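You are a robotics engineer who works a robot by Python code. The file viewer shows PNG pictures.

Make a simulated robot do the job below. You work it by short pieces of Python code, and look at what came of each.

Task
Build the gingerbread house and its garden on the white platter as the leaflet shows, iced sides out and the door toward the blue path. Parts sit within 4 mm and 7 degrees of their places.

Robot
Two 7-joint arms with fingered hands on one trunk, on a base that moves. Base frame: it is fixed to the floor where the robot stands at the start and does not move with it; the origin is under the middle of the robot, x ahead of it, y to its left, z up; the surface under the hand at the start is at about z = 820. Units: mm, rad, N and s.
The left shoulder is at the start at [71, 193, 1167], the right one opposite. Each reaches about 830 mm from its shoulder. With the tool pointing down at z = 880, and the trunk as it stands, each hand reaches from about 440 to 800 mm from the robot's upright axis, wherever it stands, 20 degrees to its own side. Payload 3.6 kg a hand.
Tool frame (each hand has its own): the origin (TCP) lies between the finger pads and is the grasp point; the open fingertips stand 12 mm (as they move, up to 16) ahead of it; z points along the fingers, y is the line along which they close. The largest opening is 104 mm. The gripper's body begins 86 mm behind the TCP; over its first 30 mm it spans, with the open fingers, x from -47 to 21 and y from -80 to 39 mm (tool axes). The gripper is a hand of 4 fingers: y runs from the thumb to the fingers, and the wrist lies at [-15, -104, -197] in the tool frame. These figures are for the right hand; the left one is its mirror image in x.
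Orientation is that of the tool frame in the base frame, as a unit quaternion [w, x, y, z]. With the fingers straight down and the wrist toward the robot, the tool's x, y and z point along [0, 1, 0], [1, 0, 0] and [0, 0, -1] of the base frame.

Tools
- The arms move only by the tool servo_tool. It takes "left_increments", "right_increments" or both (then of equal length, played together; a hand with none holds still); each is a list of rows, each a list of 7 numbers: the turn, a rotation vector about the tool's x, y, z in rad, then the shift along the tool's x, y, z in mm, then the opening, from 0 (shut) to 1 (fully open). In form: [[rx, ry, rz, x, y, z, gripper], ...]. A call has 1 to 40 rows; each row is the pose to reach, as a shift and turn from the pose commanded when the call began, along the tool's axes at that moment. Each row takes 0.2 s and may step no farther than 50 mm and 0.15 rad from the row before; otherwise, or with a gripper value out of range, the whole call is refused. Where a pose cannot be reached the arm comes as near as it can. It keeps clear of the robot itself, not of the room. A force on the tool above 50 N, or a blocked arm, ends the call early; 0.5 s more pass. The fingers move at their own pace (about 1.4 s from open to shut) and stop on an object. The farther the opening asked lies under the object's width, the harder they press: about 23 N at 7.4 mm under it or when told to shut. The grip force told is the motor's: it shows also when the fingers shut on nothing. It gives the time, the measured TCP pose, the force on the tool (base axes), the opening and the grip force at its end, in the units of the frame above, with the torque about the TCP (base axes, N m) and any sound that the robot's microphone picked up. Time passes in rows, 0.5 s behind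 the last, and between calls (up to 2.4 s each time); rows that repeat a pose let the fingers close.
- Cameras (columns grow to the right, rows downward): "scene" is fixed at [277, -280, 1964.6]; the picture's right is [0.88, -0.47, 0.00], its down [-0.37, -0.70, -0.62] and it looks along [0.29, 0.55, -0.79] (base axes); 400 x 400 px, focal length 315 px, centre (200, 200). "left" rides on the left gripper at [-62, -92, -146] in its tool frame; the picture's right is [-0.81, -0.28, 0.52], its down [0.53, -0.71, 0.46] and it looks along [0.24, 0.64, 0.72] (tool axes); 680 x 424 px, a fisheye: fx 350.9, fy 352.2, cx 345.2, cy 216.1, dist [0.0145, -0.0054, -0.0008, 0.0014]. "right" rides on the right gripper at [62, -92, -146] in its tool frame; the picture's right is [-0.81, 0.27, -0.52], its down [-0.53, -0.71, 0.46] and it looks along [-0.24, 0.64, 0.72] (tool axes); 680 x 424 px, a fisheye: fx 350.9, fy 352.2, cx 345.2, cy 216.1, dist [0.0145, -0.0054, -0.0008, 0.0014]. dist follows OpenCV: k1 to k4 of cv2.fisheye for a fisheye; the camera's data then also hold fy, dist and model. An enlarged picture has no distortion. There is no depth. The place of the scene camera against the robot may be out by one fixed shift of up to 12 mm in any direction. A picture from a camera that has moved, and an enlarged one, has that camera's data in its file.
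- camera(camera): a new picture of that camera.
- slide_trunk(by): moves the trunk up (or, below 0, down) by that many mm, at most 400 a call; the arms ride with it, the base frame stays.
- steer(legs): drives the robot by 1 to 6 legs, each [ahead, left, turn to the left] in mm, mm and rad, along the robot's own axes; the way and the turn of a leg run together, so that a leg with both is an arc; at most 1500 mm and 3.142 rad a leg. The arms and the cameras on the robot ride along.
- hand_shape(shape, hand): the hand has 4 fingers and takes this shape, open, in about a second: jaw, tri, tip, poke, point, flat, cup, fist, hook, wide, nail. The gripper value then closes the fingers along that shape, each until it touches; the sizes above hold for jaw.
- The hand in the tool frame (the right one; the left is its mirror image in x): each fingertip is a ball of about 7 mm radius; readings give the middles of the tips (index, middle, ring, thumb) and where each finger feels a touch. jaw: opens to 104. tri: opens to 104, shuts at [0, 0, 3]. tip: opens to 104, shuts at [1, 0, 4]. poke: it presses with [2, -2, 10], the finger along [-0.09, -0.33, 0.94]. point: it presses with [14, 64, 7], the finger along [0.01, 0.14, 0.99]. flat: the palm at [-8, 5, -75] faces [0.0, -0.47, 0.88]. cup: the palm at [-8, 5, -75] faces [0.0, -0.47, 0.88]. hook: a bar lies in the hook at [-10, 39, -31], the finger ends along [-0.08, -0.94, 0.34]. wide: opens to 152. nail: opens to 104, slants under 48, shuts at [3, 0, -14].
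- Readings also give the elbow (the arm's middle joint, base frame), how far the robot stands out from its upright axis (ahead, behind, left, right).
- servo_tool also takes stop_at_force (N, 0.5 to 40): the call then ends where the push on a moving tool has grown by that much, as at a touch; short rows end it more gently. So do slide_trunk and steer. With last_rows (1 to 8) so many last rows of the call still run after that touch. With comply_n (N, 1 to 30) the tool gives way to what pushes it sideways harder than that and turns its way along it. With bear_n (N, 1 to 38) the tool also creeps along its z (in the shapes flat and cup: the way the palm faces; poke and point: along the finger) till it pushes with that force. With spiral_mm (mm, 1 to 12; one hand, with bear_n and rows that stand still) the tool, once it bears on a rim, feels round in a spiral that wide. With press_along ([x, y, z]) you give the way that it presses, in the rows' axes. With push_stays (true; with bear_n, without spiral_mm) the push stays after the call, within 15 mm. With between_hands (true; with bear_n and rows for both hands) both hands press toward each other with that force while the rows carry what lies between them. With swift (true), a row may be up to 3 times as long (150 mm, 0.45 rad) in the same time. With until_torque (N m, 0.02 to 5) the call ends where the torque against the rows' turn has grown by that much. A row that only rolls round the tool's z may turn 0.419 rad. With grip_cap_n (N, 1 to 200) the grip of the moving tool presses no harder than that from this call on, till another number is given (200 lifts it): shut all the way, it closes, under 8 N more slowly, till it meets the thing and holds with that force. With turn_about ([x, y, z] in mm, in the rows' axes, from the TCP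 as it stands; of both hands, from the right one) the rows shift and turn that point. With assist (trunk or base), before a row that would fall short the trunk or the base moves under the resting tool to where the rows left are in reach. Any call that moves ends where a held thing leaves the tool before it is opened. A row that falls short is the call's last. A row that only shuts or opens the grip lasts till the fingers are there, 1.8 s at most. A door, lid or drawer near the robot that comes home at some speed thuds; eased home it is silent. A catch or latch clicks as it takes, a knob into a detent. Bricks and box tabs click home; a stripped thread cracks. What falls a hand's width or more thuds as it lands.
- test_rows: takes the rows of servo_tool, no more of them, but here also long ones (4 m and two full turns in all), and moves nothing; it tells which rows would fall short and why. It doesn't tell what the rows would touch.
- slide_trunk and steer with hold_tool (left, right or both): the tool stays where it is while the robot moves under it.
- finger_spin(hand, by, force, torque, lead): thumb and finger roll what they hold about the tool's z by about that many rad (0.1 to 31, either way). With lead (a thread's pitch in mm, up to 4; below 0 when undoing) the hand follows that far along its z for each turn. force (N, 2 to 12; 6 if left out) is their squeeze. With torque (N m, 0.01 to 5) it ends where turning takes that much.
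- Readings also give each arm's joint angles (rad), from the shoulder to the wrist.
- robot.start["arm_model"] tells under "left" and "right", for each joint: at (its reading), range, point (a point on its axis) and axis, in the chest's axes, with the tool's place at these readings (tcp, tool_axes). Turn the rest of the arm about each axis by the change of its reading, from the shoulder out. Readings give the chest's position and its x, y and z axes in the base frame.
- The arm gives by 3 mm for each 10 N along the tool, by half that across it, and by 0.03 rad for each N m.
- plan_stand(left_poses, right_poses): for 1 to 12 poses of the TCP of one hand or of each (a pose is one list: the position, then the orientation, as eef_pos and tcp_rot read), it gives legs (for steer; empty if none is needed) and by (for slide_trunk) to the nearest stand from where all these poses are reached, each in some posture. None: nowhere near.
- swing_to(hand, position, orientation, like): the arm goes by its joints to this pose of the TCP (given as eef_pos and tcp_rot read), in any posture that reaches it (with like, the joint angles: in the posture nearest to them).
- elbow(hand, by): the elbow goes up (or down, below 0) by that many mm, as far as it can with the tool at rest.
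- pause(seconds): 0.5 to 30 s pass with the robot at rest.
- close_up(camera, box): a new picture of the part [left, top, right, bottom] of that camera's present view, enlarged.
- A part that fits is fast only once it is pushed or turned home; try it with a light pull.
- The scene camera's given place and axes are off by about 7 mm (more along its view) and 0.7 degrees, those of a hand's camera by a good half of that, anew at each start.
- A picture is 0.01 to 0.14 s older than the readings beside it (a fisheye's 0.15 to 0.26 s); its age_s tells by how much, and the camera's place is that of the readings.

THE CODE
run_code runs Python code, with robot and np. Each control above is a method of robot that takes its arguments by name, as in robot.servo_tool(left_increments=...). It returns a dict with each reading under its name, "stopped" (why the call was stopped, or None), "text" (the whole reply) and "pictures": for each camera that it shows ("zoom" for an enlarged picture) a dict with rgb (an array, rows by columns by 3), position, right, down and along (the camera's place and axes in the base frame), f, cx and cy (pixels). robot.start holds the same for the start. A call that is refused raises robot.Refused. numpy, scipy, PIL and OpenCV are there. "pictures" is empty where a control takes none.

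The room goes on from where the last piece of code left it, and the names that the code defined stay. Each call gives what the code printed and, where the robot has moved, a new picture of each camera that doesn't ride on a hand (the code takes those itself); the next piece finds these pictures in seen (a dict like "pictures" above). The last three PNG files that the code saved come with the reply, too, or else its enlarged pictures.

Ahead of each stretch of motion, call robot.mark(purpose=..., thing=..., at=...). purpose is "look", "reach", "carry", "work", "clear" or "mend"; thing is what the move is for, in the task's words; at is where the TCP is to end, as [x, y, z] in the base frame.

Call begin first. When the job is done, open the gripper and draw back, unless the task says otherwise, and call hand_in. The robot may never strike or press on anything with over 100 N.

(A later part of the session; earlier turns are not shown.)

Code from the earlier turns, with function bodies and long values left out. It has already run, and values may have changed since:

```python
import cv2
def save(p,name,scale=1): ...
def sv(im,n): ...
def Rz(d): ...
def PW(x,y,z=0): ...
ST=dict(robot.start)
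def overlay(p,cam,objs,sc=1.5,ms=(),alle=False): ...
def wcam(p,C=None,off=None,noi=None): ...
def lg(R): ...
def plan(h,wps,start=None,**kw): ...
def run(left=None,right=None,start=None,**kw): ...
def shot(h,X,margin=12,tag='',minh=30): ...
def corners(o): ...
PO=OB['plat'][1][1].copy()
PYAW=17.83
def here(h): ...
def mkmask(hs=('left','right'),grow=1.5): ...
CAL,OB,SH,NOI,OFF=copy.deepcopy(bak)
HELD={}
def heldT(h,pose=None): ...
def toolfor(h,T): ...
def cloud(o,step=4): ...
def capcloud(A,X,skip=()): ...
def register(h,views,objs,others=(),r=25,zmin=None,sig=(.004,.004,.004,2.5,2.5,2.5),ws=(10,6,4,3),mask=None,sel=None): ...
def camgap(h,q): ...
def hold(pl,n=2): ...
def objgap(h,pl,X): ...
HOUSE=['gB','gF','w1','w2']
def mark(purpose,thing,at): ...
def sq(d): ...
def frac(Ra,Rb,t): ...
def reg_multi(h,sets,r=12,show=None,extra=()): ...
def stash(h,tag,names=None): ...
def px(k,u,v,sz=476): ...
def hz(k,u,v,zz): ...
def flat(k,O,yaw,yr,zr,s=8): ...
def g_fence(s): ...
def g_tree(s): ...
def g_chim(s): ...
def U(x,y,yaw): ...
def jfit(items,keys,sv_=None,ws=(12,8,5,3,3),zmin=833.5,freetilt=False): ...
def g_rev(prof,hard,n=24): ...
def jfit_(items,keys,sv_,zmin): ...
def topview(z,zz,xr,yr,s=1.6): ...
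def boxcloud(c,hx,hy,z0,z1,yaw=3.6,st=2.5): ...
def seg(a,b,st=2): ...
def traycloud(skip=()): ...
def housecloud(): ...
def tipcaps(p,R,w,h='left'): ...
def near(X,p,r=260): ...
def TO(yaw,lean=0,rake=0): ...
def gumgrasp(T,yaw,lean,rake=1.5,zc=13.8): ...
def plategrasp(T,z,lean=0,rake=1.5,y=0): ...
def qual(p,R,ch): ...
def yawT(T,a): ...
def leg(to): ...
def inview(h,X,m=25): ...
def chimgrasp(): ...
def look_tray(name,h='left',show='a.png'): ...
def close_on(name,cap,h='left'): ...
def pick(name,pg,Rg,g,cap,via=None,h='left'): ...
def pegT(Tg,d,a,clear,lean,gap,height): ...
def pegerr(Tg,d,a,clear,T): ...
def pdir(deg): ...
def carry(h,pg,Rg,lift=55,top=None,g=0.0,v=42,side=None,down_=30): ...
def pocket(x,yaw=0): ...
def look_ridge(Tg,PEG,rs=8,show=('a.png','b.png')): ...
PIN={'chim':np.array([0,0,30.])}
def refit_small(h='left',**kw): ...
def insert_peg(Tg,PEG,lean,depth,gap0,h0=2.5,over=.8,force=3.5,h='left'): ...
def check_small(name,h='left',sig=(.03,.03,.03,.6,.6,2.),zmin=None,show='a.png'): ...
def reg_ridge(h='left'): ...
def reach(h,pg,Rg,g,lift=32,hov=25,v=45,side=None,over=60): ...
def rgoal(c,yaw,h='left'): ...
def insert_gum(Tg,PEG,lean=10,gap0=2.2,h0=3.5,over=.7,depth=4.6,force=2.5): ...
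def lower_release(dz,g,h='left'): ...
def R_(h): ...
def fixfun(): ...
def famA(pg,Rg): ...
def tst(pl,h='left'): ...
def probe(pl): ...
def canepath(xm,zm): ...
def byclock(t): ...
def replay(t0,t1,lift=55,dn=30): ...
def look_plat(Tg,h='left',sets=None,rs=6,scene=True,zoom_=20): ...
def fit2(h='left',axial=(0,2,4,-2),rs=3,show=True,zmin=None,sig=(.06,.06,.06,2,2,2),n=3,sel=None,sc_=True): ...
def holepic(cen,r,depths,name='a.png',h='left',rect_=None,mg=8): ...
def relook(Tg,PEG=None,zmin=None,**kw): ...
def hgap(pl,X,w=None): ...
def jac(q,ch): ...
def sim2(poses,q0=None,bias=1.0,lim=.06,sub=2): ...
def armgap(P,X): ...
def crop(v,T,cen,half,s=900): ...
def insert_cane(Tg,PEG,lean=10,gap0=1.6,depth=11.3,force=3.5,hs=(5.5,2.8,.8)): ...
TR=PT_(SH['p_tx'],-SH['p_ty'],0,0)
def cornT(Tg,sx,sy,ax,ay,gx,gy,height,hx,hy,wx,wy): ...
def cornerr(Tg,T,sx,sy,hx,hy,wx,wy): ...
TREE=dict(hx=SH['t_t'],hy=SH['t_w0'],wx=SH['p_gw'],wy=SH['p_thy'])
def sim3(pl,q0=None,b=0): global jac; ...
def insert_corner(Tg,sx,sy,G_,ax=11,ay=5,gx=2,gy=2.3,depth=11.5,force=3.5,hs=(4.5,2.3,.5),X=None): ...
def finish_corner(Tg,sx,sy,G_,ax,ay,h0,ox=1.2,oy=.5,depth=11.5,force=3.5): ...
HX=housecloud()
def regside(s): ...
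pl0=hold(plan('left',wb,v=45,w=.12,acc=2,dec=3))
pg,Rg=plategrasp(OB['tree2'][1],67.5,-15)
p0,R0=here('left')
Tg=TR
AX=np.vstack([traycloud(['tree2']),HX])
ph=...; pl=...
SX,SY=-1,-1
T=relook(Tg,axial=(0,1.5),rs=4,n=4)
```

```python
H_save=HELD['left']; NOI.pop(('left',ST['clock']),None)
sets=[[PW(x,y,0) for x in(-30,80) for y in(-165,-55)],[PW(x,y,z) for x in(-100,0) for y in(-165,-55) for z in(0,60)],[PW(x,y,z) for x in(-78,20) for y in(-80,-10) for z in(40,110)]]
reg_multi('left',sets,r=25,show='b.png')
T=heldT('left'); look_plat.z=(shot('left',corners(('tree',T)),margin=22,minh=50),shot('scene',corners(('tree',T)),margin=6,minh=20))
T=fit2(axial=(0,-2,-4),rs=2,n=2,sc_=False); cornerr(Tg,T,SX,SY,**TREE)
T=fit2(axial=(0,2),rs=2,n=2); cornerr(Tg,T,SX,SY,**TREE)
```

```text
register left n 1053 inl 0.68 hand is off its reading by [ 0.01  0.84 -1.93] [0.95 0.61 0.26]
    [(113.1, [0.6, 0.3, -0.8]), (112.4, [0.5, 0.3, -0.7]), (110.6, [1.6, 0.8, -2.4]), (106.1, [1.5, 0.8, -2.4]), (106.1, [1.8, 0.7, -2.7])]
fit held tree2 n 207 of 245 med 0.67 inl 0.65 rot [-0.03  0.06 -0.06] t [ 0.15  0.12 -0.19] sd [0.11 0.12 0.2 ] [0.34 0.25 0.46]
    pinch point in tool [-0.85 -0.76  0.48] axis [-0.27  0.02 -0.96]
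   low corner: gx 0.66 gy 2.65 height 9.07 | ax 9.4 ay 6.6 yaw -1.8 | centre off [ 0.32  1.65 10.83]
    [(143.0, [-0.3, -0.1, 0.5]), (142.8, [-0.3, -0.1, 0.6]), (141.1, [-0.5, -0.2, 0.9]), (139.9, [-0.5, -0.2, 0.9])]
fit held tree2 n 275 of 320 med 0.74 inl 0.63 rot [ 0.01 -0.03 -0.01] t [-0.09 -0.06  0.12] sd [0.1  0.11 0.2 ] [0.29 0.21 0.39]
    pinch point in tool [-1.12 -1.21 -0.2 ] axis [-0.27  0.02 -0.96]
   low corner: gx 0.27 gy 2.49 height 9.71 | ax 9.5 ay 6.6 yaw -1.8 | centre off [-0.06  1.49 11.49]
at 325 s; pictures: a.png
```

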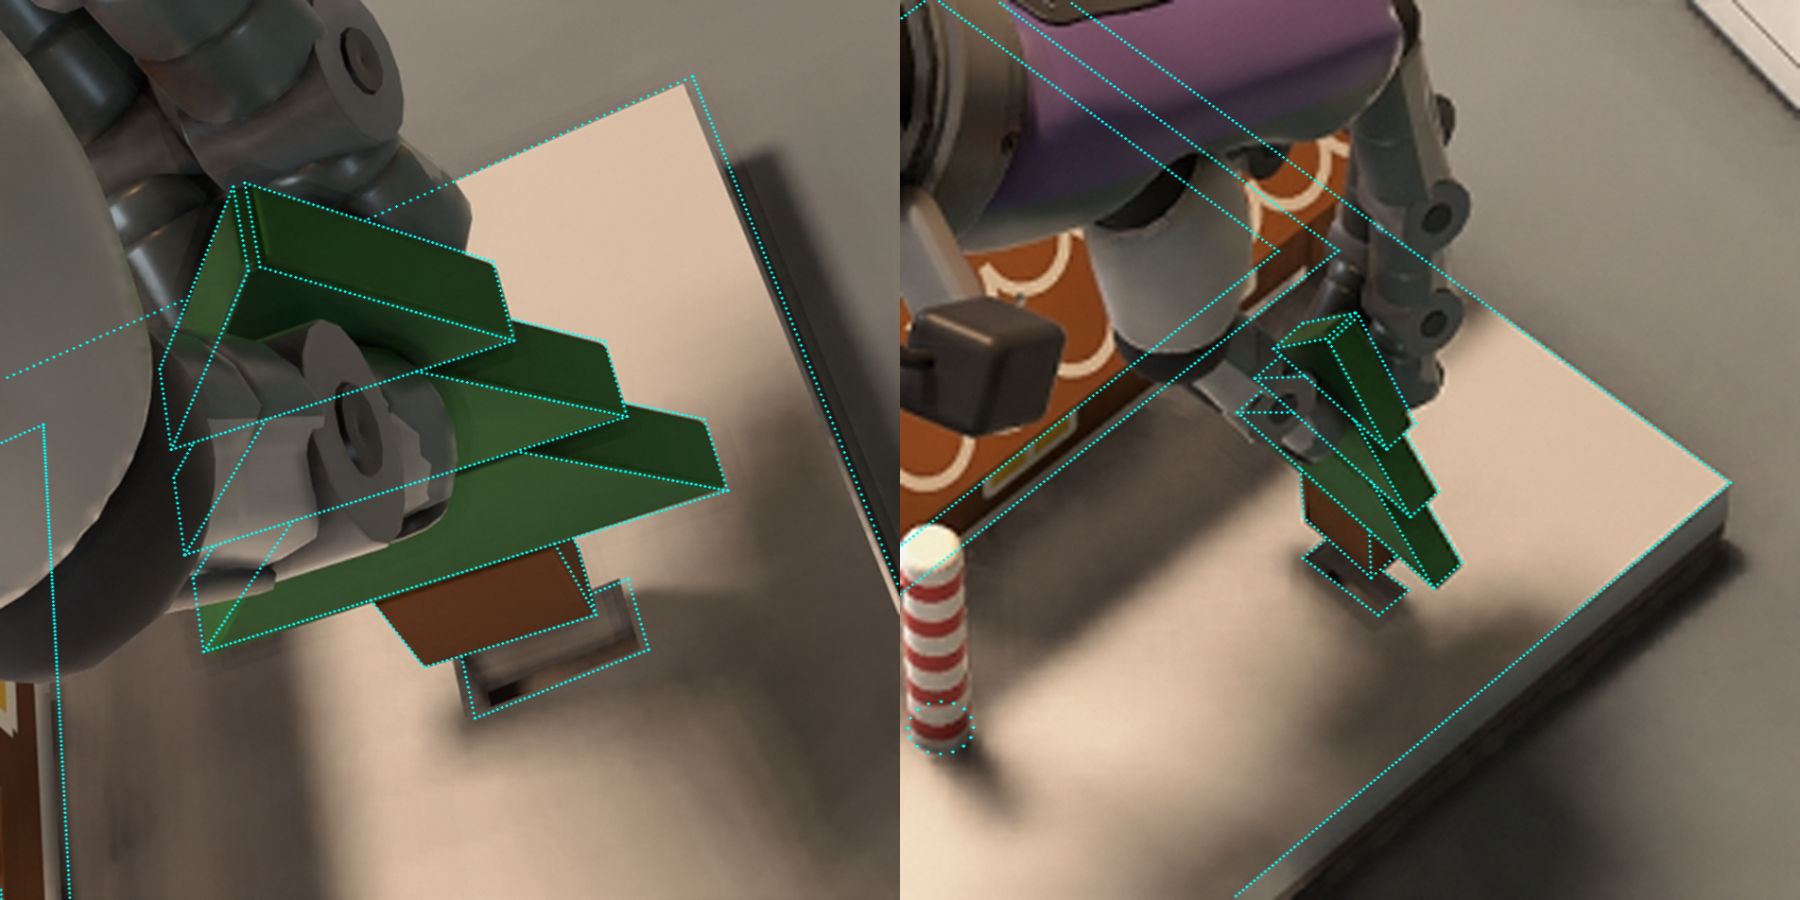

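```python
def reg_plat(sets,r=25,h='left',sig=(.003,.003,.003,2.5,2.5,2.5),show=None,objs=None):
    NOI.pop((h,ST['clock']),None); zs=[shot(h,np.array(X),margin=12,tag='plat') for X in sets]; oth=[(v[1],heldT(k)) for k,v in HELD.items()]+[OB[n] for n in HOUSE]; mk0=mkmask()
    def mk(cam,X,uv):
        L=(X-PO)@Rz(PYAW); return mk0(cam,X,uv)|(L[:,2]<-0.5)|((np.abs(L[:,0])<67)&(np.abs(L[:,1])<63))
    register(h,zs,[OB['plat']],others=oth,r=r,mask=mk,sig=sig)
    if show: sv(np.hstack([cv2.resize(overlay(z,wcam(z),[OB['plat']],1.3),(800,800)) for z in zs]),show)
reg_plat([[PW(x,y,0) for x in(-30,80) for y in(-165,-100)],[PW(x,y,0) for x in(-150,-20) for y in(-165,-20)],[PW(x,y,0) for x in(-5,15) for y in(-135,-110)]],show='b.png')
look_plat.z=(shot('left',corners(('tree',T)),margin=22,minh=50),shot('scene',corners(('tree',T)),margin=6,minh=20))
T=fit2(axial=(0,-2),rs=2,n=2,sc_=False); cornerr(Tg,T,SX,SY,**TREE)
T=fit2(axial=(0,2),rs=2,n=2); cornerr(Tg,T,SX,SY,**TREE)
```

```text
register left n 184 inl 0.85 hand is off its reading by [-1.07  1.03 -1.7 ] [-0.01 -0.   -0.02]
    [(111.8, [0.4, 0.1, -0.6]), (111.7, [0.4, 0.1, -0.6]), (110.4, [1.3, 0.6, -2.1]), (109.9, [1.3, 0.6, -2.1])]
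fit held tree2 n 203 of 246 med 0.59 inl 0.67 rot [-0.05  0.05 -0.05] t [ 0.13  0.12 -0.15] sd [0.11 0.12 0.19] [0.35 0.24 0.46]
    pinch point in tool [-0.78 -0.67  0.61] axis [-0.27  0.02 -0.96]
   low corner: gx 0.12 gy 1.83 height 9.29 | ax 9.7 ay 5.4 yaw -2.0 | centre off [-0.17  0.84 10.88]
    [(165.3, [0.1, 0.1, -0.2]), (165.3, [0.1, 0.0, -0.2]), (164.1, [0.0, 0.0, -0.0]), (164.0, [0.0, 0.0, -0.1])]
fit held tree2 n 273 of 319 med 0.46 inl 0.73 rot [-0.03  0.03 -0.07] t [ 0.04  0.05 -0.03] sd [0.1  0.1  0.19] [0.26 0.19 0.34]
    pinch point in tool [-0.66 -0.49  0.87] axis [-0.27  0.02 -0.96]
   low corner: gx 0.25 gy 1.89 height 9.04 | ax 9.6 ay 5.4 yaw -2.1 | centre off [-0.03  0.89 10.63]
at 325 s; pictures: a.png
```

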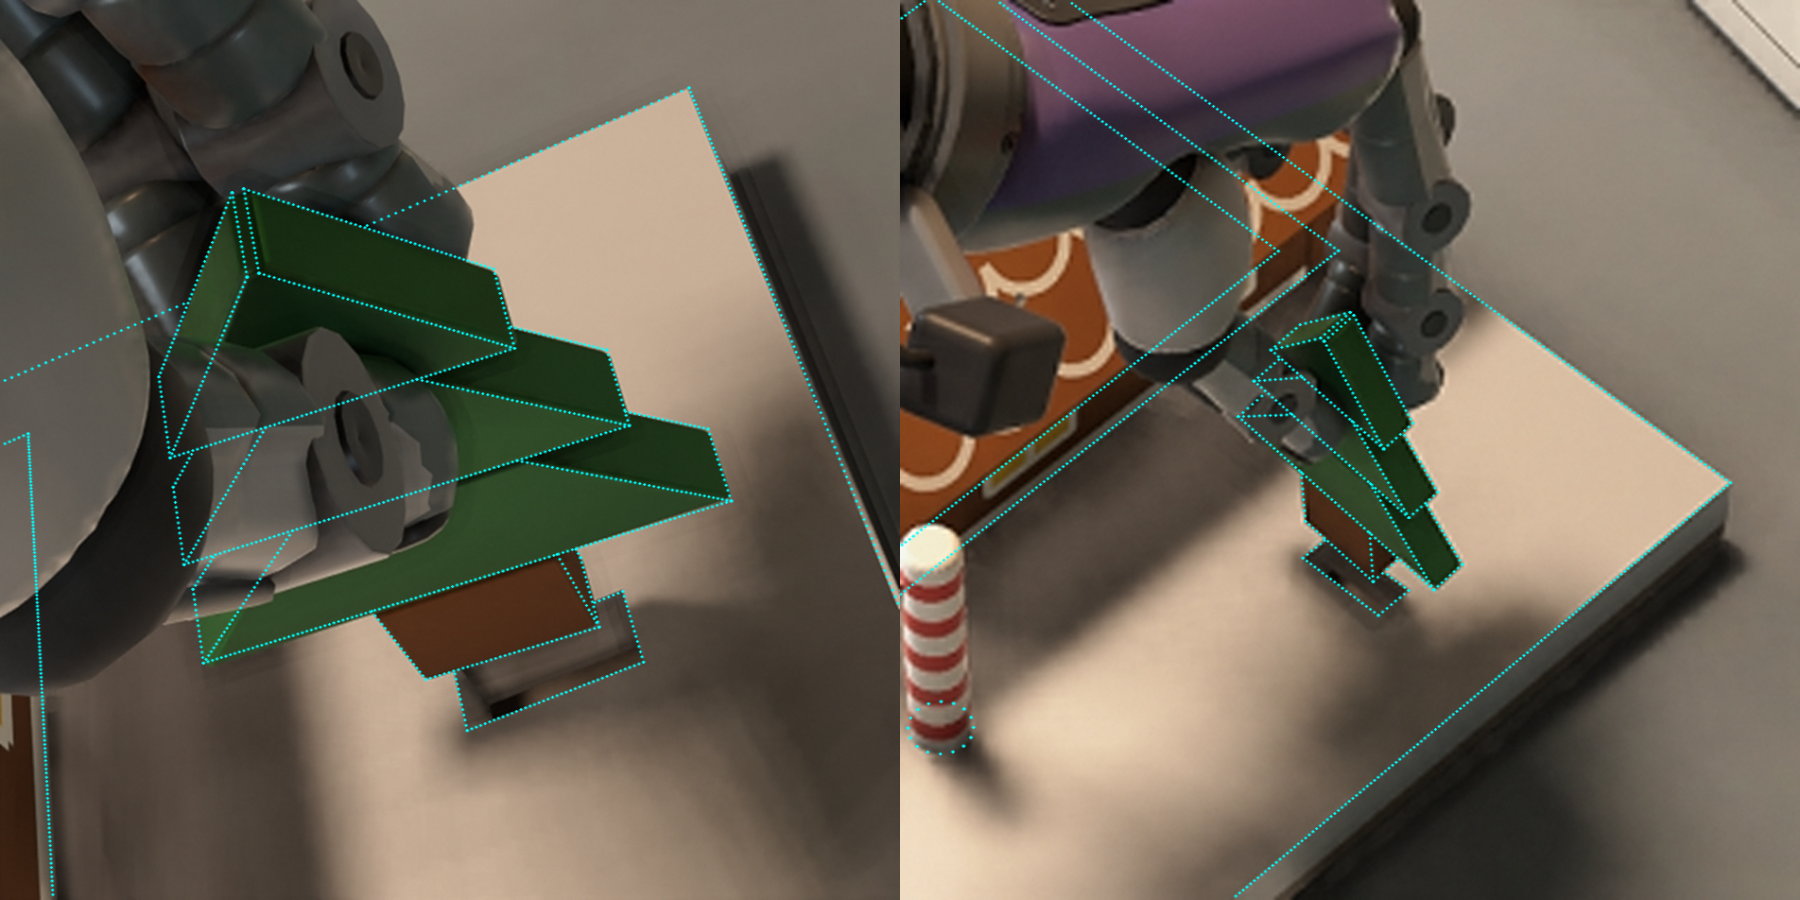

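```python
def insert_corner(Tg,sx,sy,G_,ax=11,ay=5,gx=2,gy=2.3,depth=11.5,force=3.5,hs=(4.5,2.3,.5),ox=1.1,oy=.5,X=None):
    cx,cy=G_['wx']-G_['hx'],G_['wy']-G_['hy']
    st=[(ax,ay,gx,gy,h_) for h_ in hs]+[(ax,ay,gx*.85,gy*.85,-.7),(ax,ay,gx*.2,gy*.3,-1.25),(ax,ay,-ox,-oy,-1.6),(ax*.93,ay*.9,-ox,-oy,-2.0),(ax*.74,ay*.7,-ox,-oy,-2.7),(ax*.5,ay*.46,-ox*.7,-oy*.6,-3.6),(ax*.27,ay*.2,-ox*.3,cy*.3,-4.7),(ax*.07,ay*.04,cx*.3,cy*.8,-6.2),(0,0,cx*.7,cy,-8.3),(0,0,cx*.7,cy,-(8.3+depth)/2-.2),(0,0,cx*.7,cy,-depth)]
    pl=[toolfor('left',cornT(Tg,sx,sy,*s,**G_))+(0.0,) for s in st]
    hg=hgap(pl,HX); print('   gaps',hg,sq(sim2(pl,bias=0))); assert min(hg)>=2
    return run(left=pl,stop_at_force=force)
def relook(Tg,sets,zmin=None,**kw):
    name,kind,_=HELD['left']; reg_plat(sets); T=heldT('left')
    look_plat.z=(shot('left',np.vstack([corners((kind,T)),Tg[1]+[[10,10,0],[-10,-10,0],[10,-10,0],[-10,10,0]]]),margin=20,minh=50),shot('scene',corners((kind,T)),margin=6,minh=20))
    T=fit2(zmin=zmin,**kw); print('ERR pos',(T[1]-Tg[1])@Rz(PYAW),'rot',np.degrees(lg(T[0]@Tg[0].T))@Rz(PYAW)); return T
SETR=[[PW(x,y,0) for x in(-30,80) for y in(-165,-100)],[PW(x,y,0) for x in(-150,-20) for y in(-165,-20)],[PW(x,y,0) for x in(-5,15) for y in(-135,-110)]]
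mark('carry','tree',toolfor('left',(Tg[0],Tg[1]-[0,0,12]))[0])
r=insert_corner(Tg,SX,SY,TREE,ax=10,hs=(6.5,4.3,2.2,.5),gx=2.2)
T=relook(Tg,SETR,zmin=838,axial=(0,-2),rs=3,n=3); cornerr(Tg,T,SX,SY,**TREE)
```

```text
gaps [40, 38, 37, 36, 36, 37, 38, 37, 36, 33, 29, 26, 23, 22, 21] q [ 0.05  0.68  1.08  1.9   0.74 -1.39  0.58] err 0.0 marg 0.41 step 0.05 cam 93 q6 1.31 elb 934 ext (350, 396)
t 328.1 rows 15 stopped: None left_touch: [[-8.4, 1.3, 4.0], [8.5, 3.0, 4.0], -, [0.0, -4.6, 2.8]] | left joints allow a turn about the tool's z of: [2.443, -2.443]
left pos [716.66 481.58 895.94] F [0.2, -0.7, 0.0] T [0.03, 0.0, 0.02] w 1.7 gf 10.7 q [ 0.05  0.68  1.08  1.91  0.73 -1.4   0.58] elb [330.3, 503.6, 951.8]
   off target [-0.38  0.01  1.84] [0.27 0.01 0.13]
register left n 164 inl 0.93 hand is off its reading by [ 0.56  0.25 -0.04] [-0.01  0.03  0.01]
    [(145.7, [0.3, 0.2, -1.1]), (130.7, [0.2, 0.0, -0.7]), (130.3, [0.5, 0.3, -1.5]), (129.2, [0.5, 0.3, -1.5]), (123.8, [-0.5, -0.9, -0.5])]
fit held tree2 n 240 of 288 med 0.38 inl 0.83 rot [-0.05  0.04  0.37] t [ 0.03 -0.03 -0.09] sd [0.13 0.1  0.24] [0.24 0.16 0.47]
    pinch point in tool [-0.57 -0.14  2.09] axis [-0.27  0.02 -0.96]
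ERR pos [  0.45   0.64 -10.89] rot [0.54 0.04 1.44]
   low corner: gx 1.19 gy 1.32 height -10.98 | ax -0.0 ay 0.5 yaw 1.4 | centre off [  0.45   0.64 -10.89]
at 328 s; pictures: scene, a.png
```

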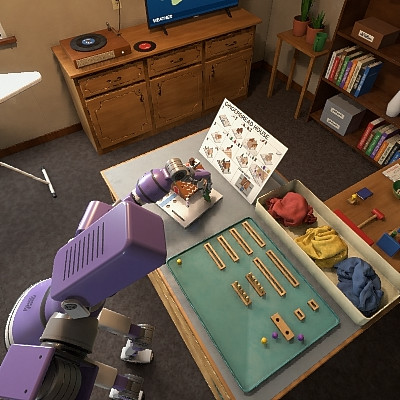

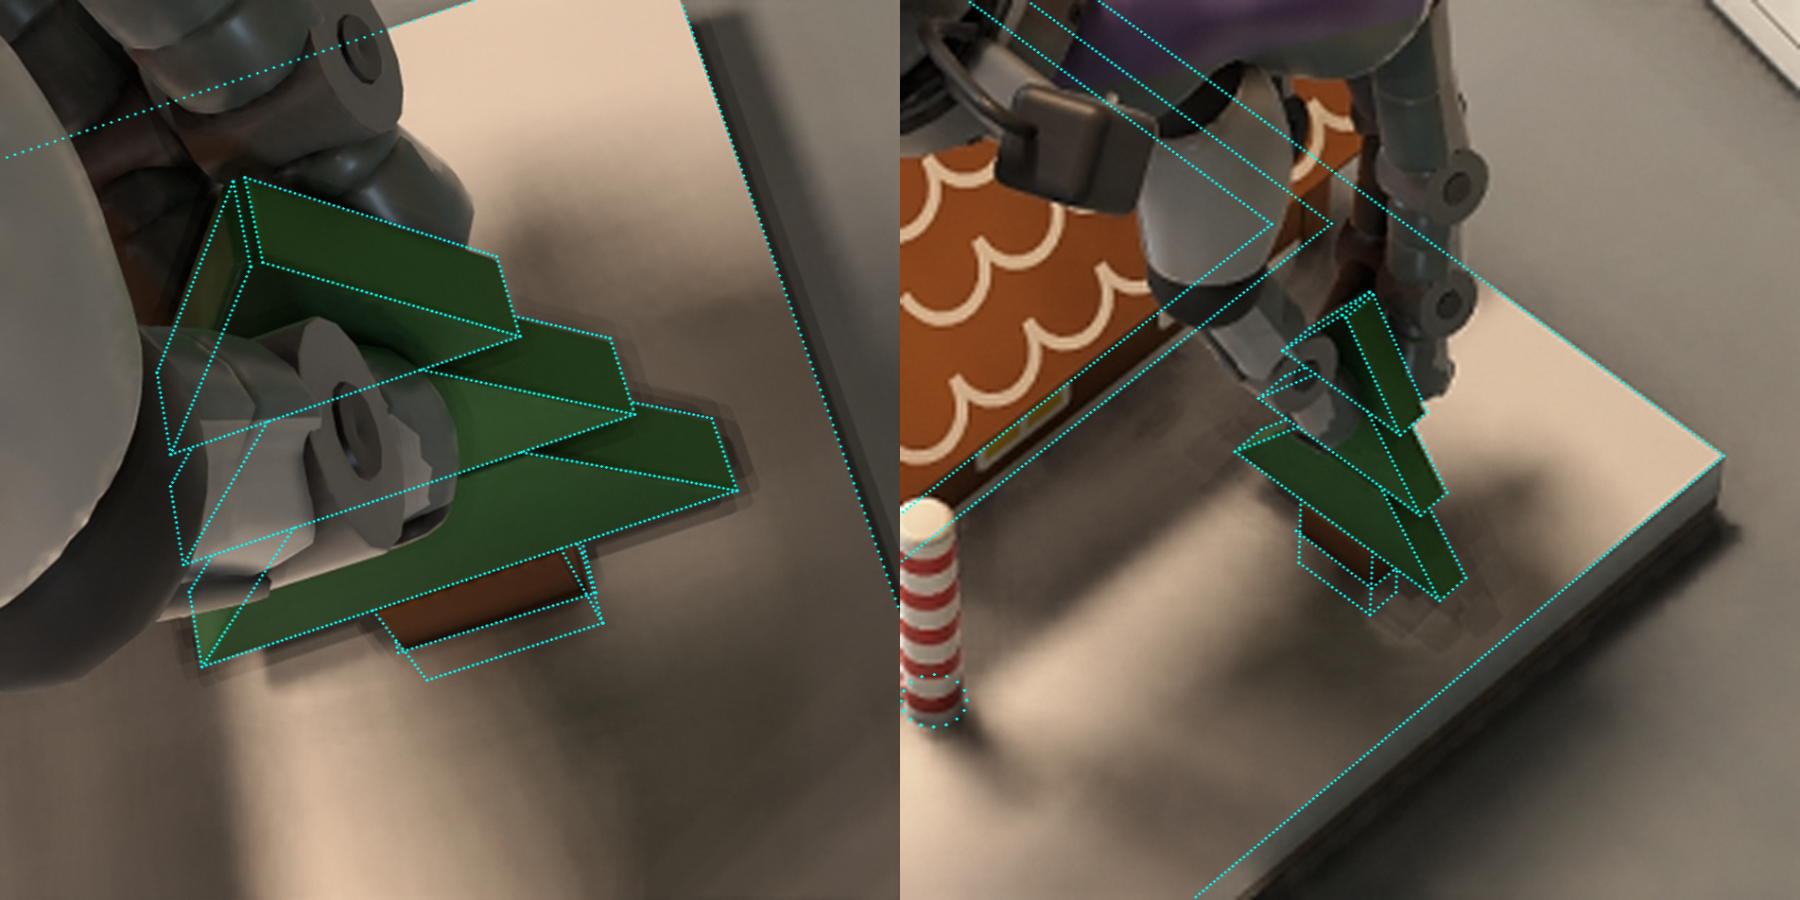

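```python
lower_release(.8,.26)
OB['tree2']=('tree',(TR[0],TR[1]-[0,0,12])); HOUSE.append('tree2'); HX=housecloud()
reg_plat(SETR); check_small('tree2',zmin=838.5)
z=shot('left',np.array([PW(x,y,z_) for x in(-80,30) for y in(-85,-10) for z_ in(0,110)]),margin=10)
sv(overlay(z,wcam(z),[OB[n] for n in HOUSE]+[OB['plat']],1.6),'b.png')
```

```text
t 330.3 None w 26.0 touch None F [0.3, -0.8, 0.0] []
register left n 120 inl 0.97 hand is off its reading by [ 0.37  0.41 -1.6 ] [ 0.   -0.01  0.  ]
fit tree2 n 295 of 345 med 0.50 inl 0.69 rot [ 0.05 -0.15 -0.03] t [ 0.27 -0.05  0.42] sd [0.17 0.12 0.29] [0.22 0.12 0.49]
   tree2 off its place by [ 0.24 -0.13  0.42] tilt 0.2
at 330 s; pictures: scene, a.png, b.png
```

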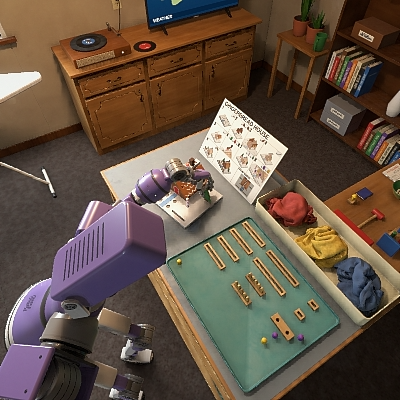

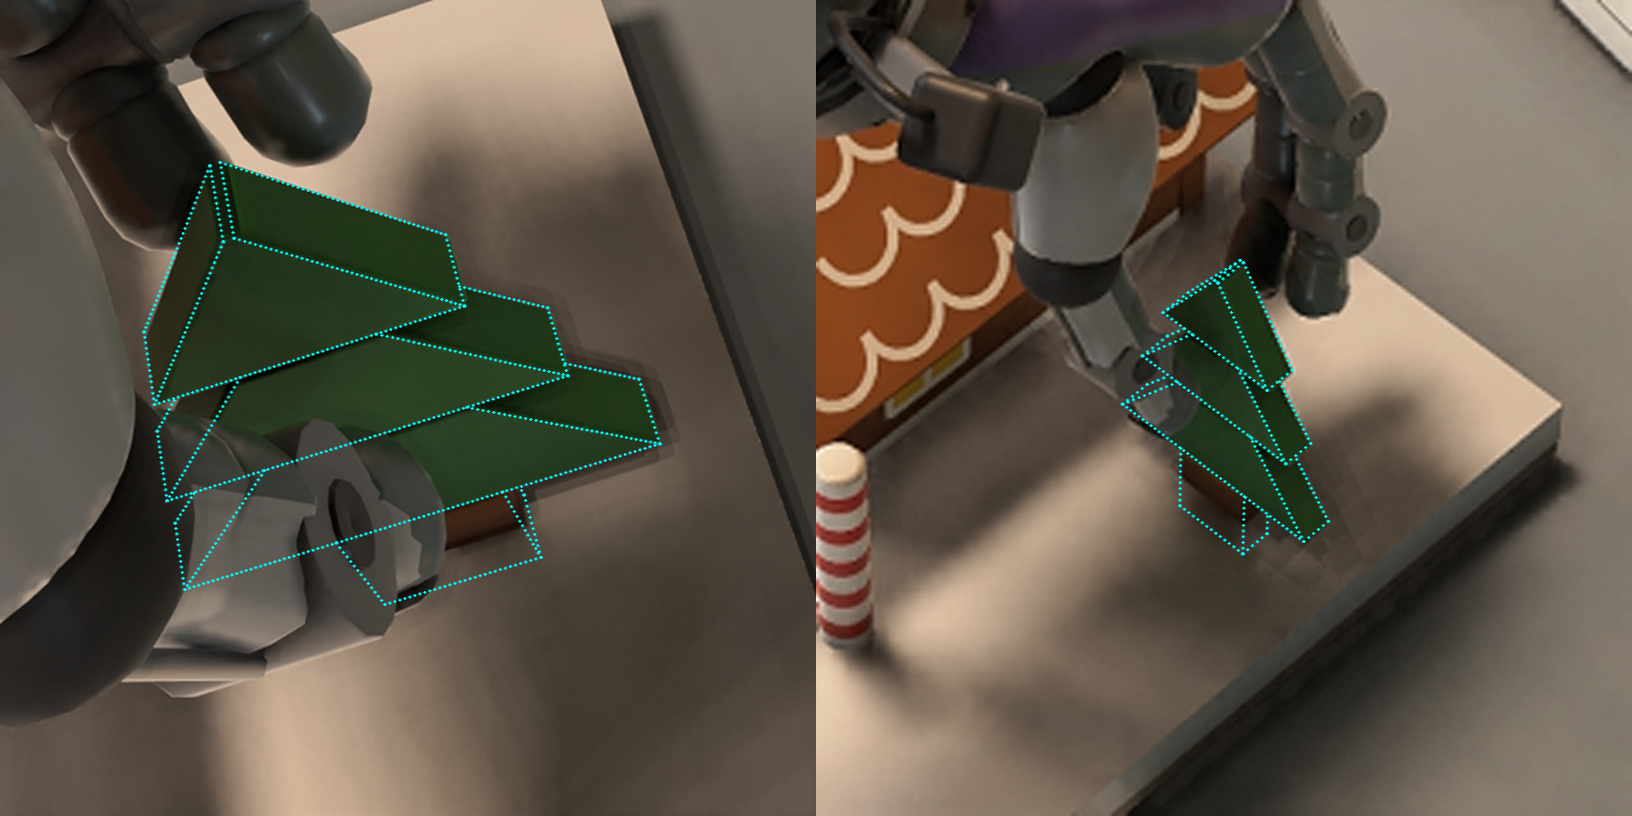

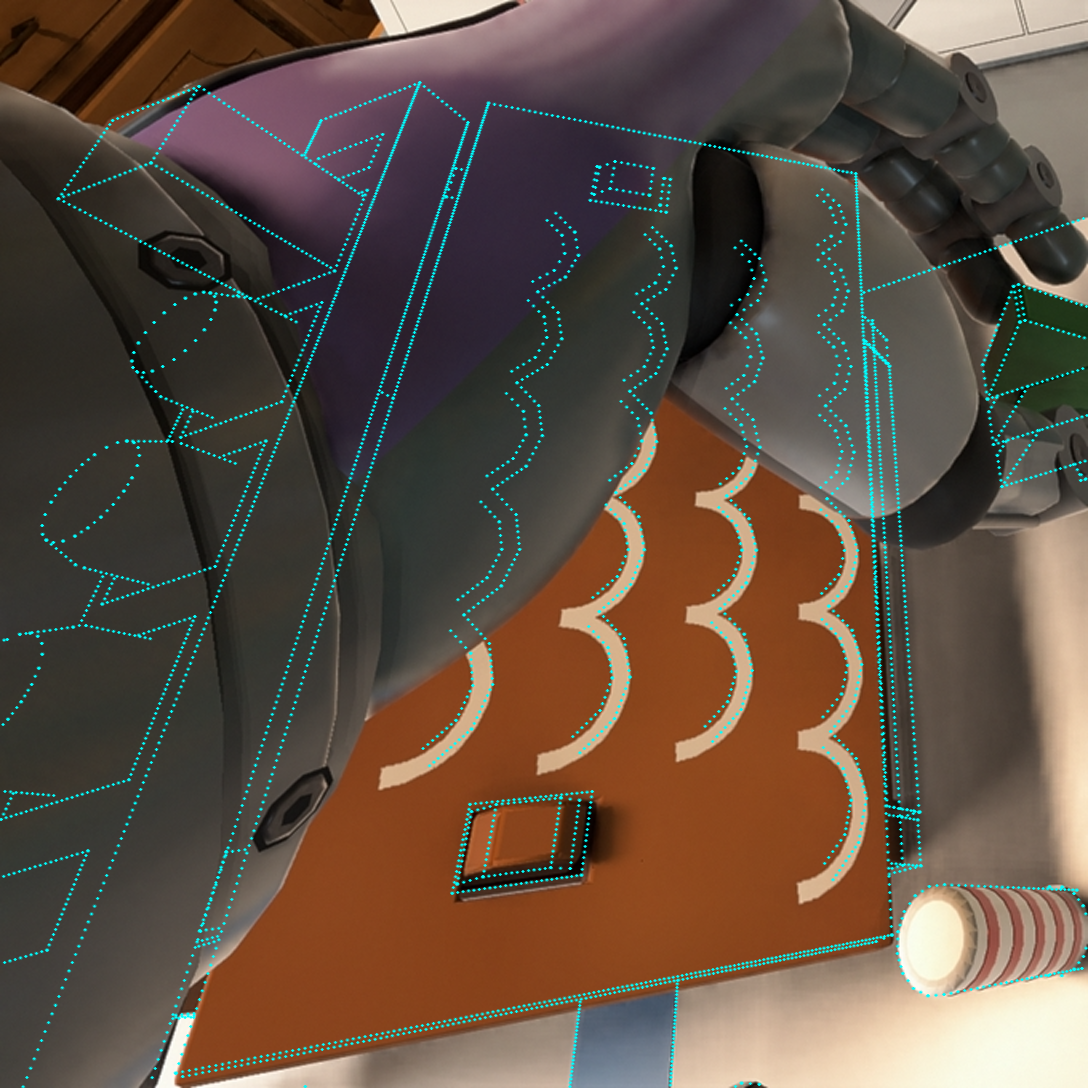

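```python
z=robot.close_up(camera='scene',box=[232,148,272,196])['pictures']['zoom']; im=z['rgb']; print(im.shape)
sv(cv2.resize(im,None,fx=1100/im.shape[0],fy=1100/im.shape[0],interpolation=cv2.INTER_CUBIC),'a.png')
f_=robot.camera(camera='left')['pictures']['left']; save(f_,'b.png',1.5)
```

```text
(400, 400, 3)
at 330 s; pictures: a.png, b.png
```

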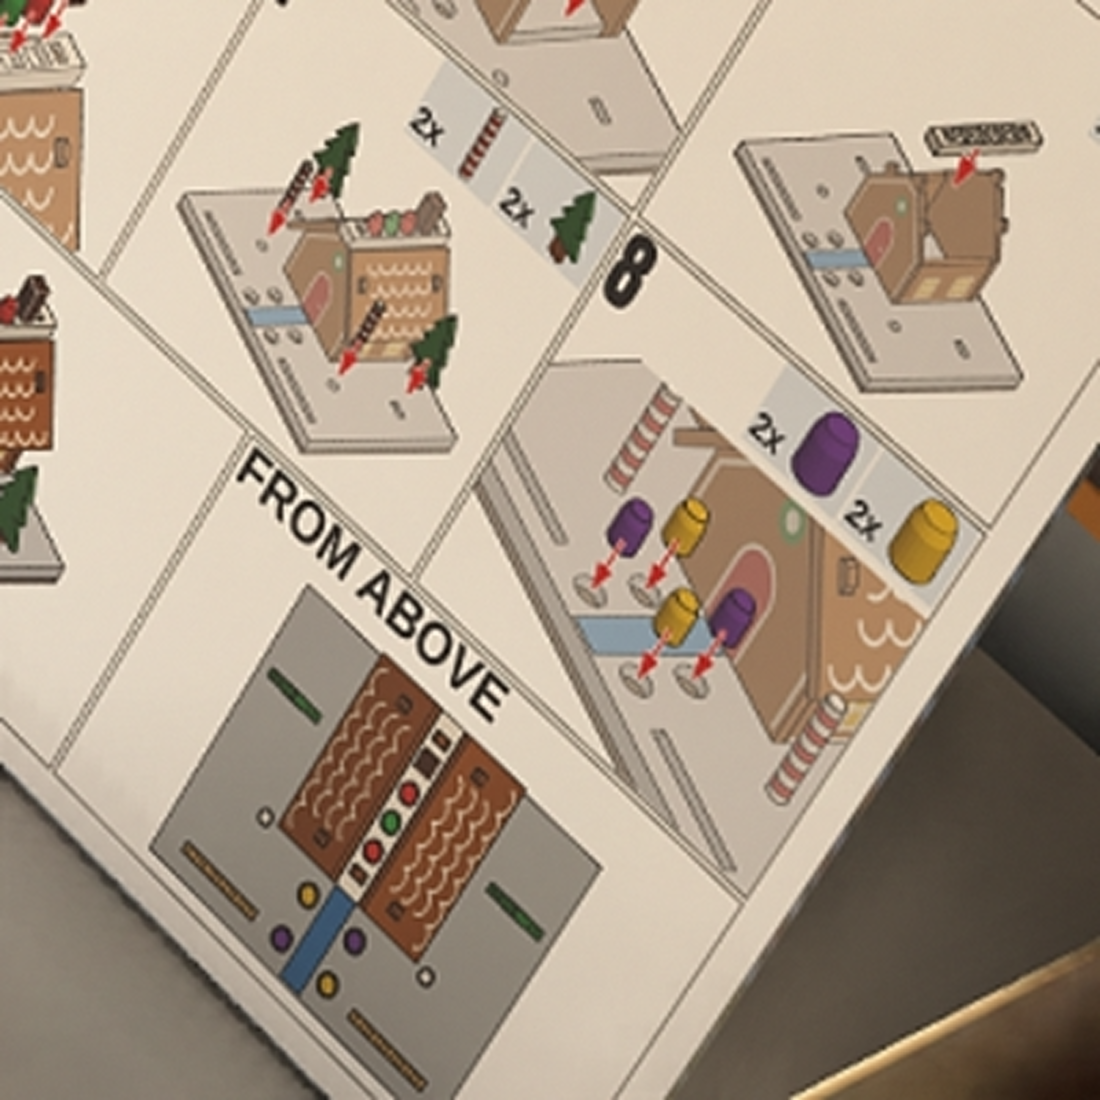

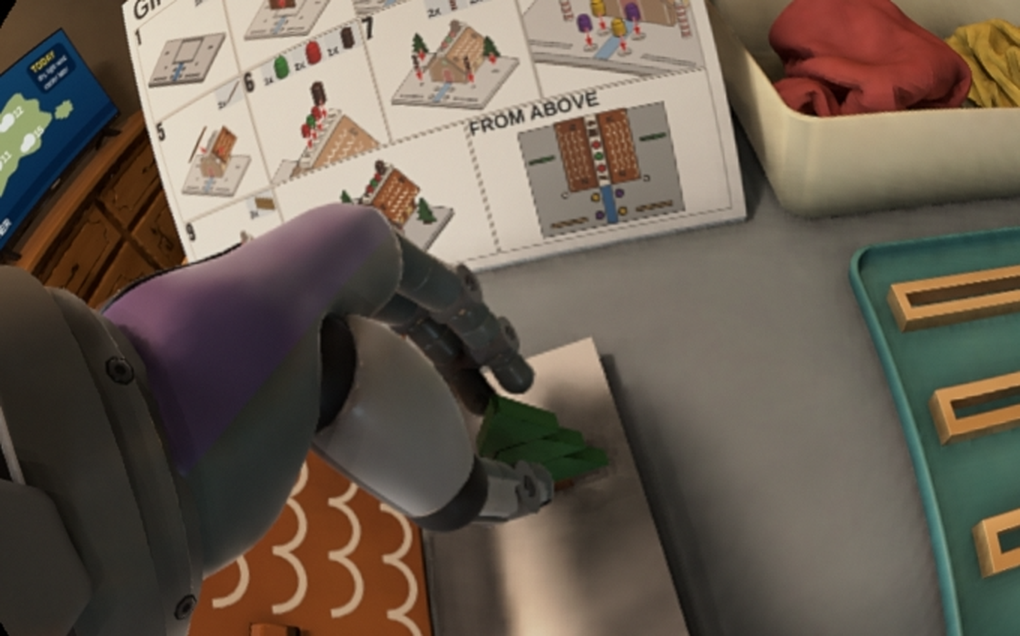

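```python
GH={'NL':PW(SH['p_dx1'],SH['p_dy']),'NR':PW(SH['p_dx1'],-SH['p_dy']),'FL':PW(SH['p_dx2'],SH['p_dy']),'FR':PW(SH['p_dx2'],-SH['p_dy'])}
def gpeg(yaw): return dict(d=-Rz(yaw)[:,0],a=8.95,clear=.53)
def fake(name,pg,Rg): HELD['left']=(name,OB[name][0],(Rg.T@OB[name][1][0],Rg.T@(OB[name][1][1]-pg)))
for hole in('NL','NR'):
  for lean in(12,16,20):
    pg,Rg=gumgrasp(OB['yel2'][1],-60,lean,zc=15); fake('yel2',pg,Rg); out=[]
    for yaw in(-60,-72,-85,-95,-105):
        Tg=rgoal(GH[hole],yaw); PEG=gpeg(yaw)
        ins=[toolfor('left',pegT(Tg,lean=l,gap=g_,height=z_,**PEG))+(w_,) for l,g_,z_,w_ in((10,2.2,8,.12),(10,-.7,-1.8,.12),(0,.5,-4,.12),(0,.5,-4,.24))]
        ins+=[(ins[-1][0]-ins[-1][1][:,2]*30,ins[-1][1],.24)]
        out.append('%d: %s'%(yaw,hgap(ins,HX)))
    print(hole,lean,' | '.join(out))
HELD.pop('left');
```

```text
NL 12 -60: [-8, -6, -10, -10, -5] | -72: [-6, -5, -6, -6, 0] | -85: [-4, -5, -2, -2, 4] | -95: [-7, -7, 0, 0, 3] | -105: [-7, -5, 1, 1, 2]
NL 16 -60: [-3, -2, -3, -3, 1] | -72: [-1, 0, 0, 0, 6] | -85: [0, -1, 4, 4, 9] | -95: [-3, -4, 4, 4, 9] | -105: [-6, -6, 5, 5, 8]
NL 20 -60: [1, 3, 3, 3, 7] | -72: [4, 5, 7, 7, 12] | -85: [3, 3, 8, 8, 13] | -95: [1, -1, 7, 7, 14] | -105: [-2, -4, 6, 6, 10]
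NR 12 -60: [-10, -7, -10, -10, -2] | -72: [-7, -6, -7, -7, 2] | -85: [-4, -7, -2, -2, 3] | -95: [-5, -11, -7, -7, 3] | -105: [-6, -14, -11, -11, 2]
NR 16 -60: [-7, -4, -8, -8, 4] | -72: [-4, -3, -4, -4, 7] | -85: [0, 0, 3, 3, 8] | -95: [0, -4, -2, -2, 9] | -105: [-2, -9, -7, -7, 7]
NR 20 -60: [-3, -2, -6, -6, 9] | -72: [0, 0, 0, 0, 12] | -85: [4, 4, 6, 6, 14] | -95: [5, 2, 5, 5, 14] | -105: [3, -4, -2, -2, 12]
at 330 s; pictures: none, as the robot has not moved
```

```python
HCL={n:cloud(OB[n],2) for n in('gF','r1','r2','beam','cane1','cane2','red1')}
def lim(ps):
    C_=tipcaps(ps[0],ps[1],max(6,104*ps[2])); v={n:capcloud(C_,X)[0] for n,X in HCL.items()}; n=min(v,key=v.get); return '%s %.0f'%(n,v[n])
def tipz(ps):
    w_=104*ps[2]/2; return min((ps[0]+ps[1]@np.array(c_))[2]-7 for c_ in((-5.5,w_+3,5.5),(5.5,w_+3,5.5),(0,-w_-1.5,5)))-PO[2]
for hole,ys in(('NL',(-70,-80,-90)),('NR',(-82,-90,-98))):
  for lean in(20,24,28):
    pg,Rg=gumgrasp(OB['yel2'][1],-60,lean,zc=15); fake('yel2',pg,Rg)
    for yaw in ys:
      o=[]
      for dd_ in(180,225):
        Tg=rgoal(GH[hole],yaw); PEG=dict(d=Rz(yaw+dd_)[:,0],a=8.95,clear=.53)
        ins=[toolfor('left',pegT(Tg,lean=l,gap=g_,height=z_,**PEG))+(w_,) for l,g_,z_,w_ in((9,2.2,7,.12),(9,-.7,-1.8,.12),(0,.5,-3.5,.12),(0,.5,-3.5,.24))]
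        o.append(str([lim(p_) for p_ in ins])+' tipz %.1f %.1f'%(tipz(ins[1]),tipz(ins[2])))
      print(hole,lean,yaw,*o)
HELD.pop('left');
```

```text
NL 20 -70 ['r2 4', 'r2 5', 'beam 6', 'beam 6'] tipz 4.5 0.9 ['r2 11', 'r2 16', 'beam 6', 'beam 6'] tipz 4.4 0.9
NL 20 -80 ['r2 4', 'r2 5', 'r2 8', 'r2 8'] tipz 4.5 0.9 ['r2 11', 'r2 14', 'r2 8', 'r2 8'] tipz 4.4 0.9
NL 20 -90 ['r2 2', 'r2 2', 'r2 7', 'r2 7'] tipz 4.5 0.9 ['r2 10', 'r2 11', 'r2 7', 'r2 7'] tipz 4.4 0.9
NL 24 -70 ['r2 8', 'r2 10', 'beam 12', 'beam 12'] tipz 4.5 0.6 ['r2 14', 'r2 18', 'beam 12', 'beam 12'] tipz 4.1 0.6
NL 24 -80 ['r2 8', 'r2 8', 'r2 12', 'r2 12'] tipz 4.5 0.6 ['r2 14', 'r2 17', 'r2 12', 'r2 12'] tipz 4.1 0.6
NL 24 -90 ['r2 6', 'r2 5', 'r2 10', 'r2 10'] tipz 4.5 0.6 ['r2 13', 'r2 15', 'r2 10', 'r2 10'] tipz 4.1 0.6
NL 28 -70 ['r2 11', 'r2 13', 'r2 17', 'r2 17'] tipz 4.6 0.3 ['r2 17', 'r2 21', 'r2 17', 'r2 17'] tipz 3.8 0.3
NL 28 -80 ['r2 11', 'r2 12', 'r2 16', 'r2 16'] tipz 4.6 0.3 ['r2 16', 'r2 20', 'r2 16', 'r2 16'] tipz 3.8 0.3
NL 28 -90 ['r2 10', 'r2 9', 'r2 14', 'r2 14'] tipz 4.6 0.3 ['r2 16', 'r2 18', 'r2 14', 'r2 14'] tipz 3.8 0.3
NR 20 -82 ['r1 3', 'r1 3', 'r1 5', 'r1 5'] tipz 4.5 0.9 ['r1 10', 'r1 12', 'r1 5', 'r1 5'] tipz 4.4 0.9
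NR 20 -90 ['r1 5', 'r1 5', 'r1 8', 'r1 8'] tipz 4.5 0.9 ['r1 11', 'r1 14', 'r1 8', 'r1 8'] tipz 4.4 0.9
NR 20 -98 ['r1 6', 'beam 1', 'beam 3', 'beam 3'] tipz 4.5 0.9 ['r1 12', 'r1 16', 'beam 3', 'beam 3'] tipz 4.4 0.9
NR 24 -82 ['r1 7', 'r1 6', 'r1 8', 'r1 8'] tipz 4.5 0.6 ['r1 13', 'r1 15', 'r1 8', 'r1 8'] tipz 4.1 0.6
NR 24 -90 ['r1 8', 'r1 9', 'r1 12', 'r1 12'] tipz 4.5 0.6 ['r1 14', 'r1 18', 'r1 12', 'r1 12'] tipz 4.1 0.6
NR 24 -98 ['r1 9', 'beam 8', 'beam 10', 'beam 10'] tipz 4.5 0.6 ['r1 15', 'r1 19', 'beam 10', 'beam 10'] tipz 4.1 0.6
NR 28 -82 ['r1 10', 'r1 10', 'r1 12', 'r1 12'] tipz 4.6 0.3 ['r1 16', 'r1 19', 'r1 12', 'r1 12'] tipz 3.8 0.3
NR 28 -90 ['r1 11', 'r1 12', 'r1 15', 'r1 15'] tipz 4.6 0.3 ['r1 17', 'r1 21', 'r1 15', 'r1 15'] tipz 3.8 0.3
NR 28 -98 ['r1 12', 'r1 14', 'r1 17', 'r1 17'] tipz 4.6 0.3 ['r1 18', 'r1 22', 'r1 17', 'r1 17'] tipz 3.8 0.3
at 330 s; pictures: none, as the robot has not moved
```

```python
def gpeg(yaw,dd=225): return dict(d=Rz(yaw+dd)[:,0],a=8.95,clear=.53)
def gumcarry(p0,R0,ph,Rh,start=None,xm=660,zm=905,lift=48,app=None):
    w=[(p0+[0,0,20],R0,0,5),(p0+[0,10,lift],R0,0,22),(np.array([.5*(p0[0]+xm),45,zm]),frac(R0,Rh,.3),0,60),(np.array([xm,270,zm]),frac(R0,Rh,.8),0,90),(PW(-150,-95,78),Rh,0,60),(ph+[0,0,30]-pdir(0)*16,Rh,0,22),(ph,Rh,0)]
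    return hold(plan('left',w,start=start,v=42,w=.12,acc=2.5,dec=3))
p0,R0=here('left'); AX=np.vstack([traycloud(),HX])
for yaw in(-45,-60,-75):
    pg,Rg=gumgrasp(OB['yel2'][1],yaw,22,zc=15)
    wb=[(p0+[0,-3,42],R0,.26,14),(np.array([705,300,935]),frac(R0,Rg,.15),.26,70),(np.array([650,60,925]),frac(R0,Rg,.7),.26,90),(pg+[0,10,62],Rg,.26,30),(pg+[0,0,26],Rg,.26)]
    pl0=hold(plan('left',wb,v=45,w=.12,acc=2,dec=3)); print(yaw,hgap(pl0,AX[::2]),hgap([(pg,Rg,.26)],traycloud(['yel2'])),tst(pl0+[(pg,Rg,.26)]))
    for b_ in(0,-1): d0=sim3(pl0+[(pg,Rg)],b=b_); print('   ',b_,sq(d0),d0['P'][-1][3].round())
    fake('yel2',pg,Rg); PEG=gpeg(-78); Tg=rgoal(GH['NL'],-78); ph,Rh=toolfor('left',pegT(Tg,lean=9,gap=2.2,height=7,**PEG))
    pl=gumcarry(pg,Rg,ph,Rh,start=(pg,Rg,0)); AY=np.vstack([traycloud(['yel2']),HX])
    for b_ in(0,-1): d=sim3(pl,q0=d0['q'],b=b_); print('      carry',b_,sq(d),d['P'][-1][3].round(),round(camgap('left',d['q'])))
    print('      ',hgap(pl,AY[::2],12),objgap('left',pl,AY)); HELD.pop('left')
```

```text
-45 [9, 14, 35, 66, 97, 91, 89, 87, 86, 77, 55, 47, 44, 41, 59, 55, 36, 20, 15, 15, 15] [8] every row is in reach
    0 q [ 1.34  0.26 -1.03  1.64  0.12 -1.64  0.66] err 0.0 marg 0.15 step 0.25 cam 93 q6 1.42 elb 954 ext (292, 452) [498. 183. 966.]
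    -1 q [ 1.4   0.29 -1.11  1.64  0.18 -1.63  0.73] err 0.0 marg 0.16 step 0.29 cam 93 q6 1.42 elb 955 ext (292, 452) [510. 184. 979.]
      carry 0 q [ 1.83  2.36 -2.07  1.49 -0.15  0.95  0.55] err 0.0 marg 0.08 step 0.27 cam 93 q6 0.01 elb 982 ext (272, 481) [ 254.  591. 1194.] 93
      carry -1 q [ 1.72  2.31 -2.09  1.49  0.01  0.95  0.43] err 0.0 marg 0.09 step 0.26 cam 93 q6 0.01 elb 983 ext (272, 481) [ 271.  589. 1212.] 93
       [16, 30, 49, 57, 30, 24, 26, 30, 51, 62, 61, 62, 63, 65, 82, 68, 52, 45, 43, 33, 22, 14, 12, 12, 12] [25, 30, 48, 56, 24, 18, 20, 27, 56, 55, 54, 55, 55, 61, 82, 75, 53, 45, 48, 50, 38, 29, 26, 26, 26]
-60 [9, 14, 35, 66, 97, 90, 88, 87, 85, 85, 66, 52, 47, 43, 40, 56, 54, 36, 20, 15, 15, 15] [13] every row is in reach
    0 q [ 1.29  0.34 -0.97  1.73  0.2  -1.48  0.42] err 0.0 marg 0.18 step 0.2 cam 93 q6 1.42 elb 954 ext (290, 434) [502. 212. 958.]
    -1 q [ 1.35  0.38 -1.05  1.73  0.25 -1.46  0.49] err 0.0 marg 0.18 step 0.23 cam 93 q6 1.42 elb 955 ext (290, 434) [514. 214. 971.]
      carry 0 q [ 1.78  2.34 -2.08  1.49 -0.07  0.95  0.49] err 0.0 marg 0.09 step 0.26 cam 93 q6 0.05 elb 974 ext (280, 481) [ 262.  590. 1203.] 93
      carry -1 q [ 1.69  2.3  -2.1   1.49  0.06  0.95  0.4 ] err 0.0 marg 0.1 step 0.24 cam 93 q6 0.05 elb 975 ext (280, 481) [ 276.  588. 1217.] 93
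       [17, 31, 51, 55, 28, 24, 26, 29, 51, 62, 62, 62, 63, 65, 82, 68, 52, 45, 43, 33, 21, 14, 12, 12, 12] [25, 30, 48, 56, 24, 18, 20, 27, 56, 55, 54, 55, 55, 61, 82, 75, 53, 45, 48, 50, 38, 29, 26, 26, 26]
-75 [9, 14, 37, 68, 96, 90, 88, 86, 85, 84, 75, 58, 53, 46, 42, 39, 53, 53, 36, 20, 15, 15, 15] [18] every row is in reach
    0 q [ 1.25  0.41 -0.91  1.77  0.35 -1.32  0.16] err 0.0 marg 0.17 step 0.17 cam 93 q6 1.32 elb 954 ext (289, 425) [505. 236. 955.]
    -1 q [ 1.3   0.45 -0.99  1.77  0.38 -1.29  0.22] err 0.0 marg 0.17 step 0.19 cam 93 q6 1.29 elb 955 ext (289, 425) [517. 240. 968.]
      carry 0 q [ 1.68  2.3  -2.1   1.49  0.07  0.95  0.39] err 0.0 marg 0.11 step 0.25 cam 93 q6 0.03 elb 971 ext (289, 481) [ 277.  588. 1217.] 93
      carry -1 q [ 1.56  2.25 -2.11  1.49  0.24  0.96  0.27] err 0.0 marg 0.12 step 0.23 cam 93 q6 0.03 elb 972 ext (289, 481) [ 297.  584. 1233.] 93
       [20, 32, 51, 53, 28, 23, 26, 28, 50, 62, 62, 62, 63, 65, 82, 67, 52, 45, 43, 33, 21, 14, 12, 12, 12] [25, 30, 48, 56, 24, 18, 20, 27, 56, 55, 54, 55, 55, 61, 82, 75, 53, 45, 48, 50, 38, 29, 26, 26, 26]
at 330 s; pictures: scene
```

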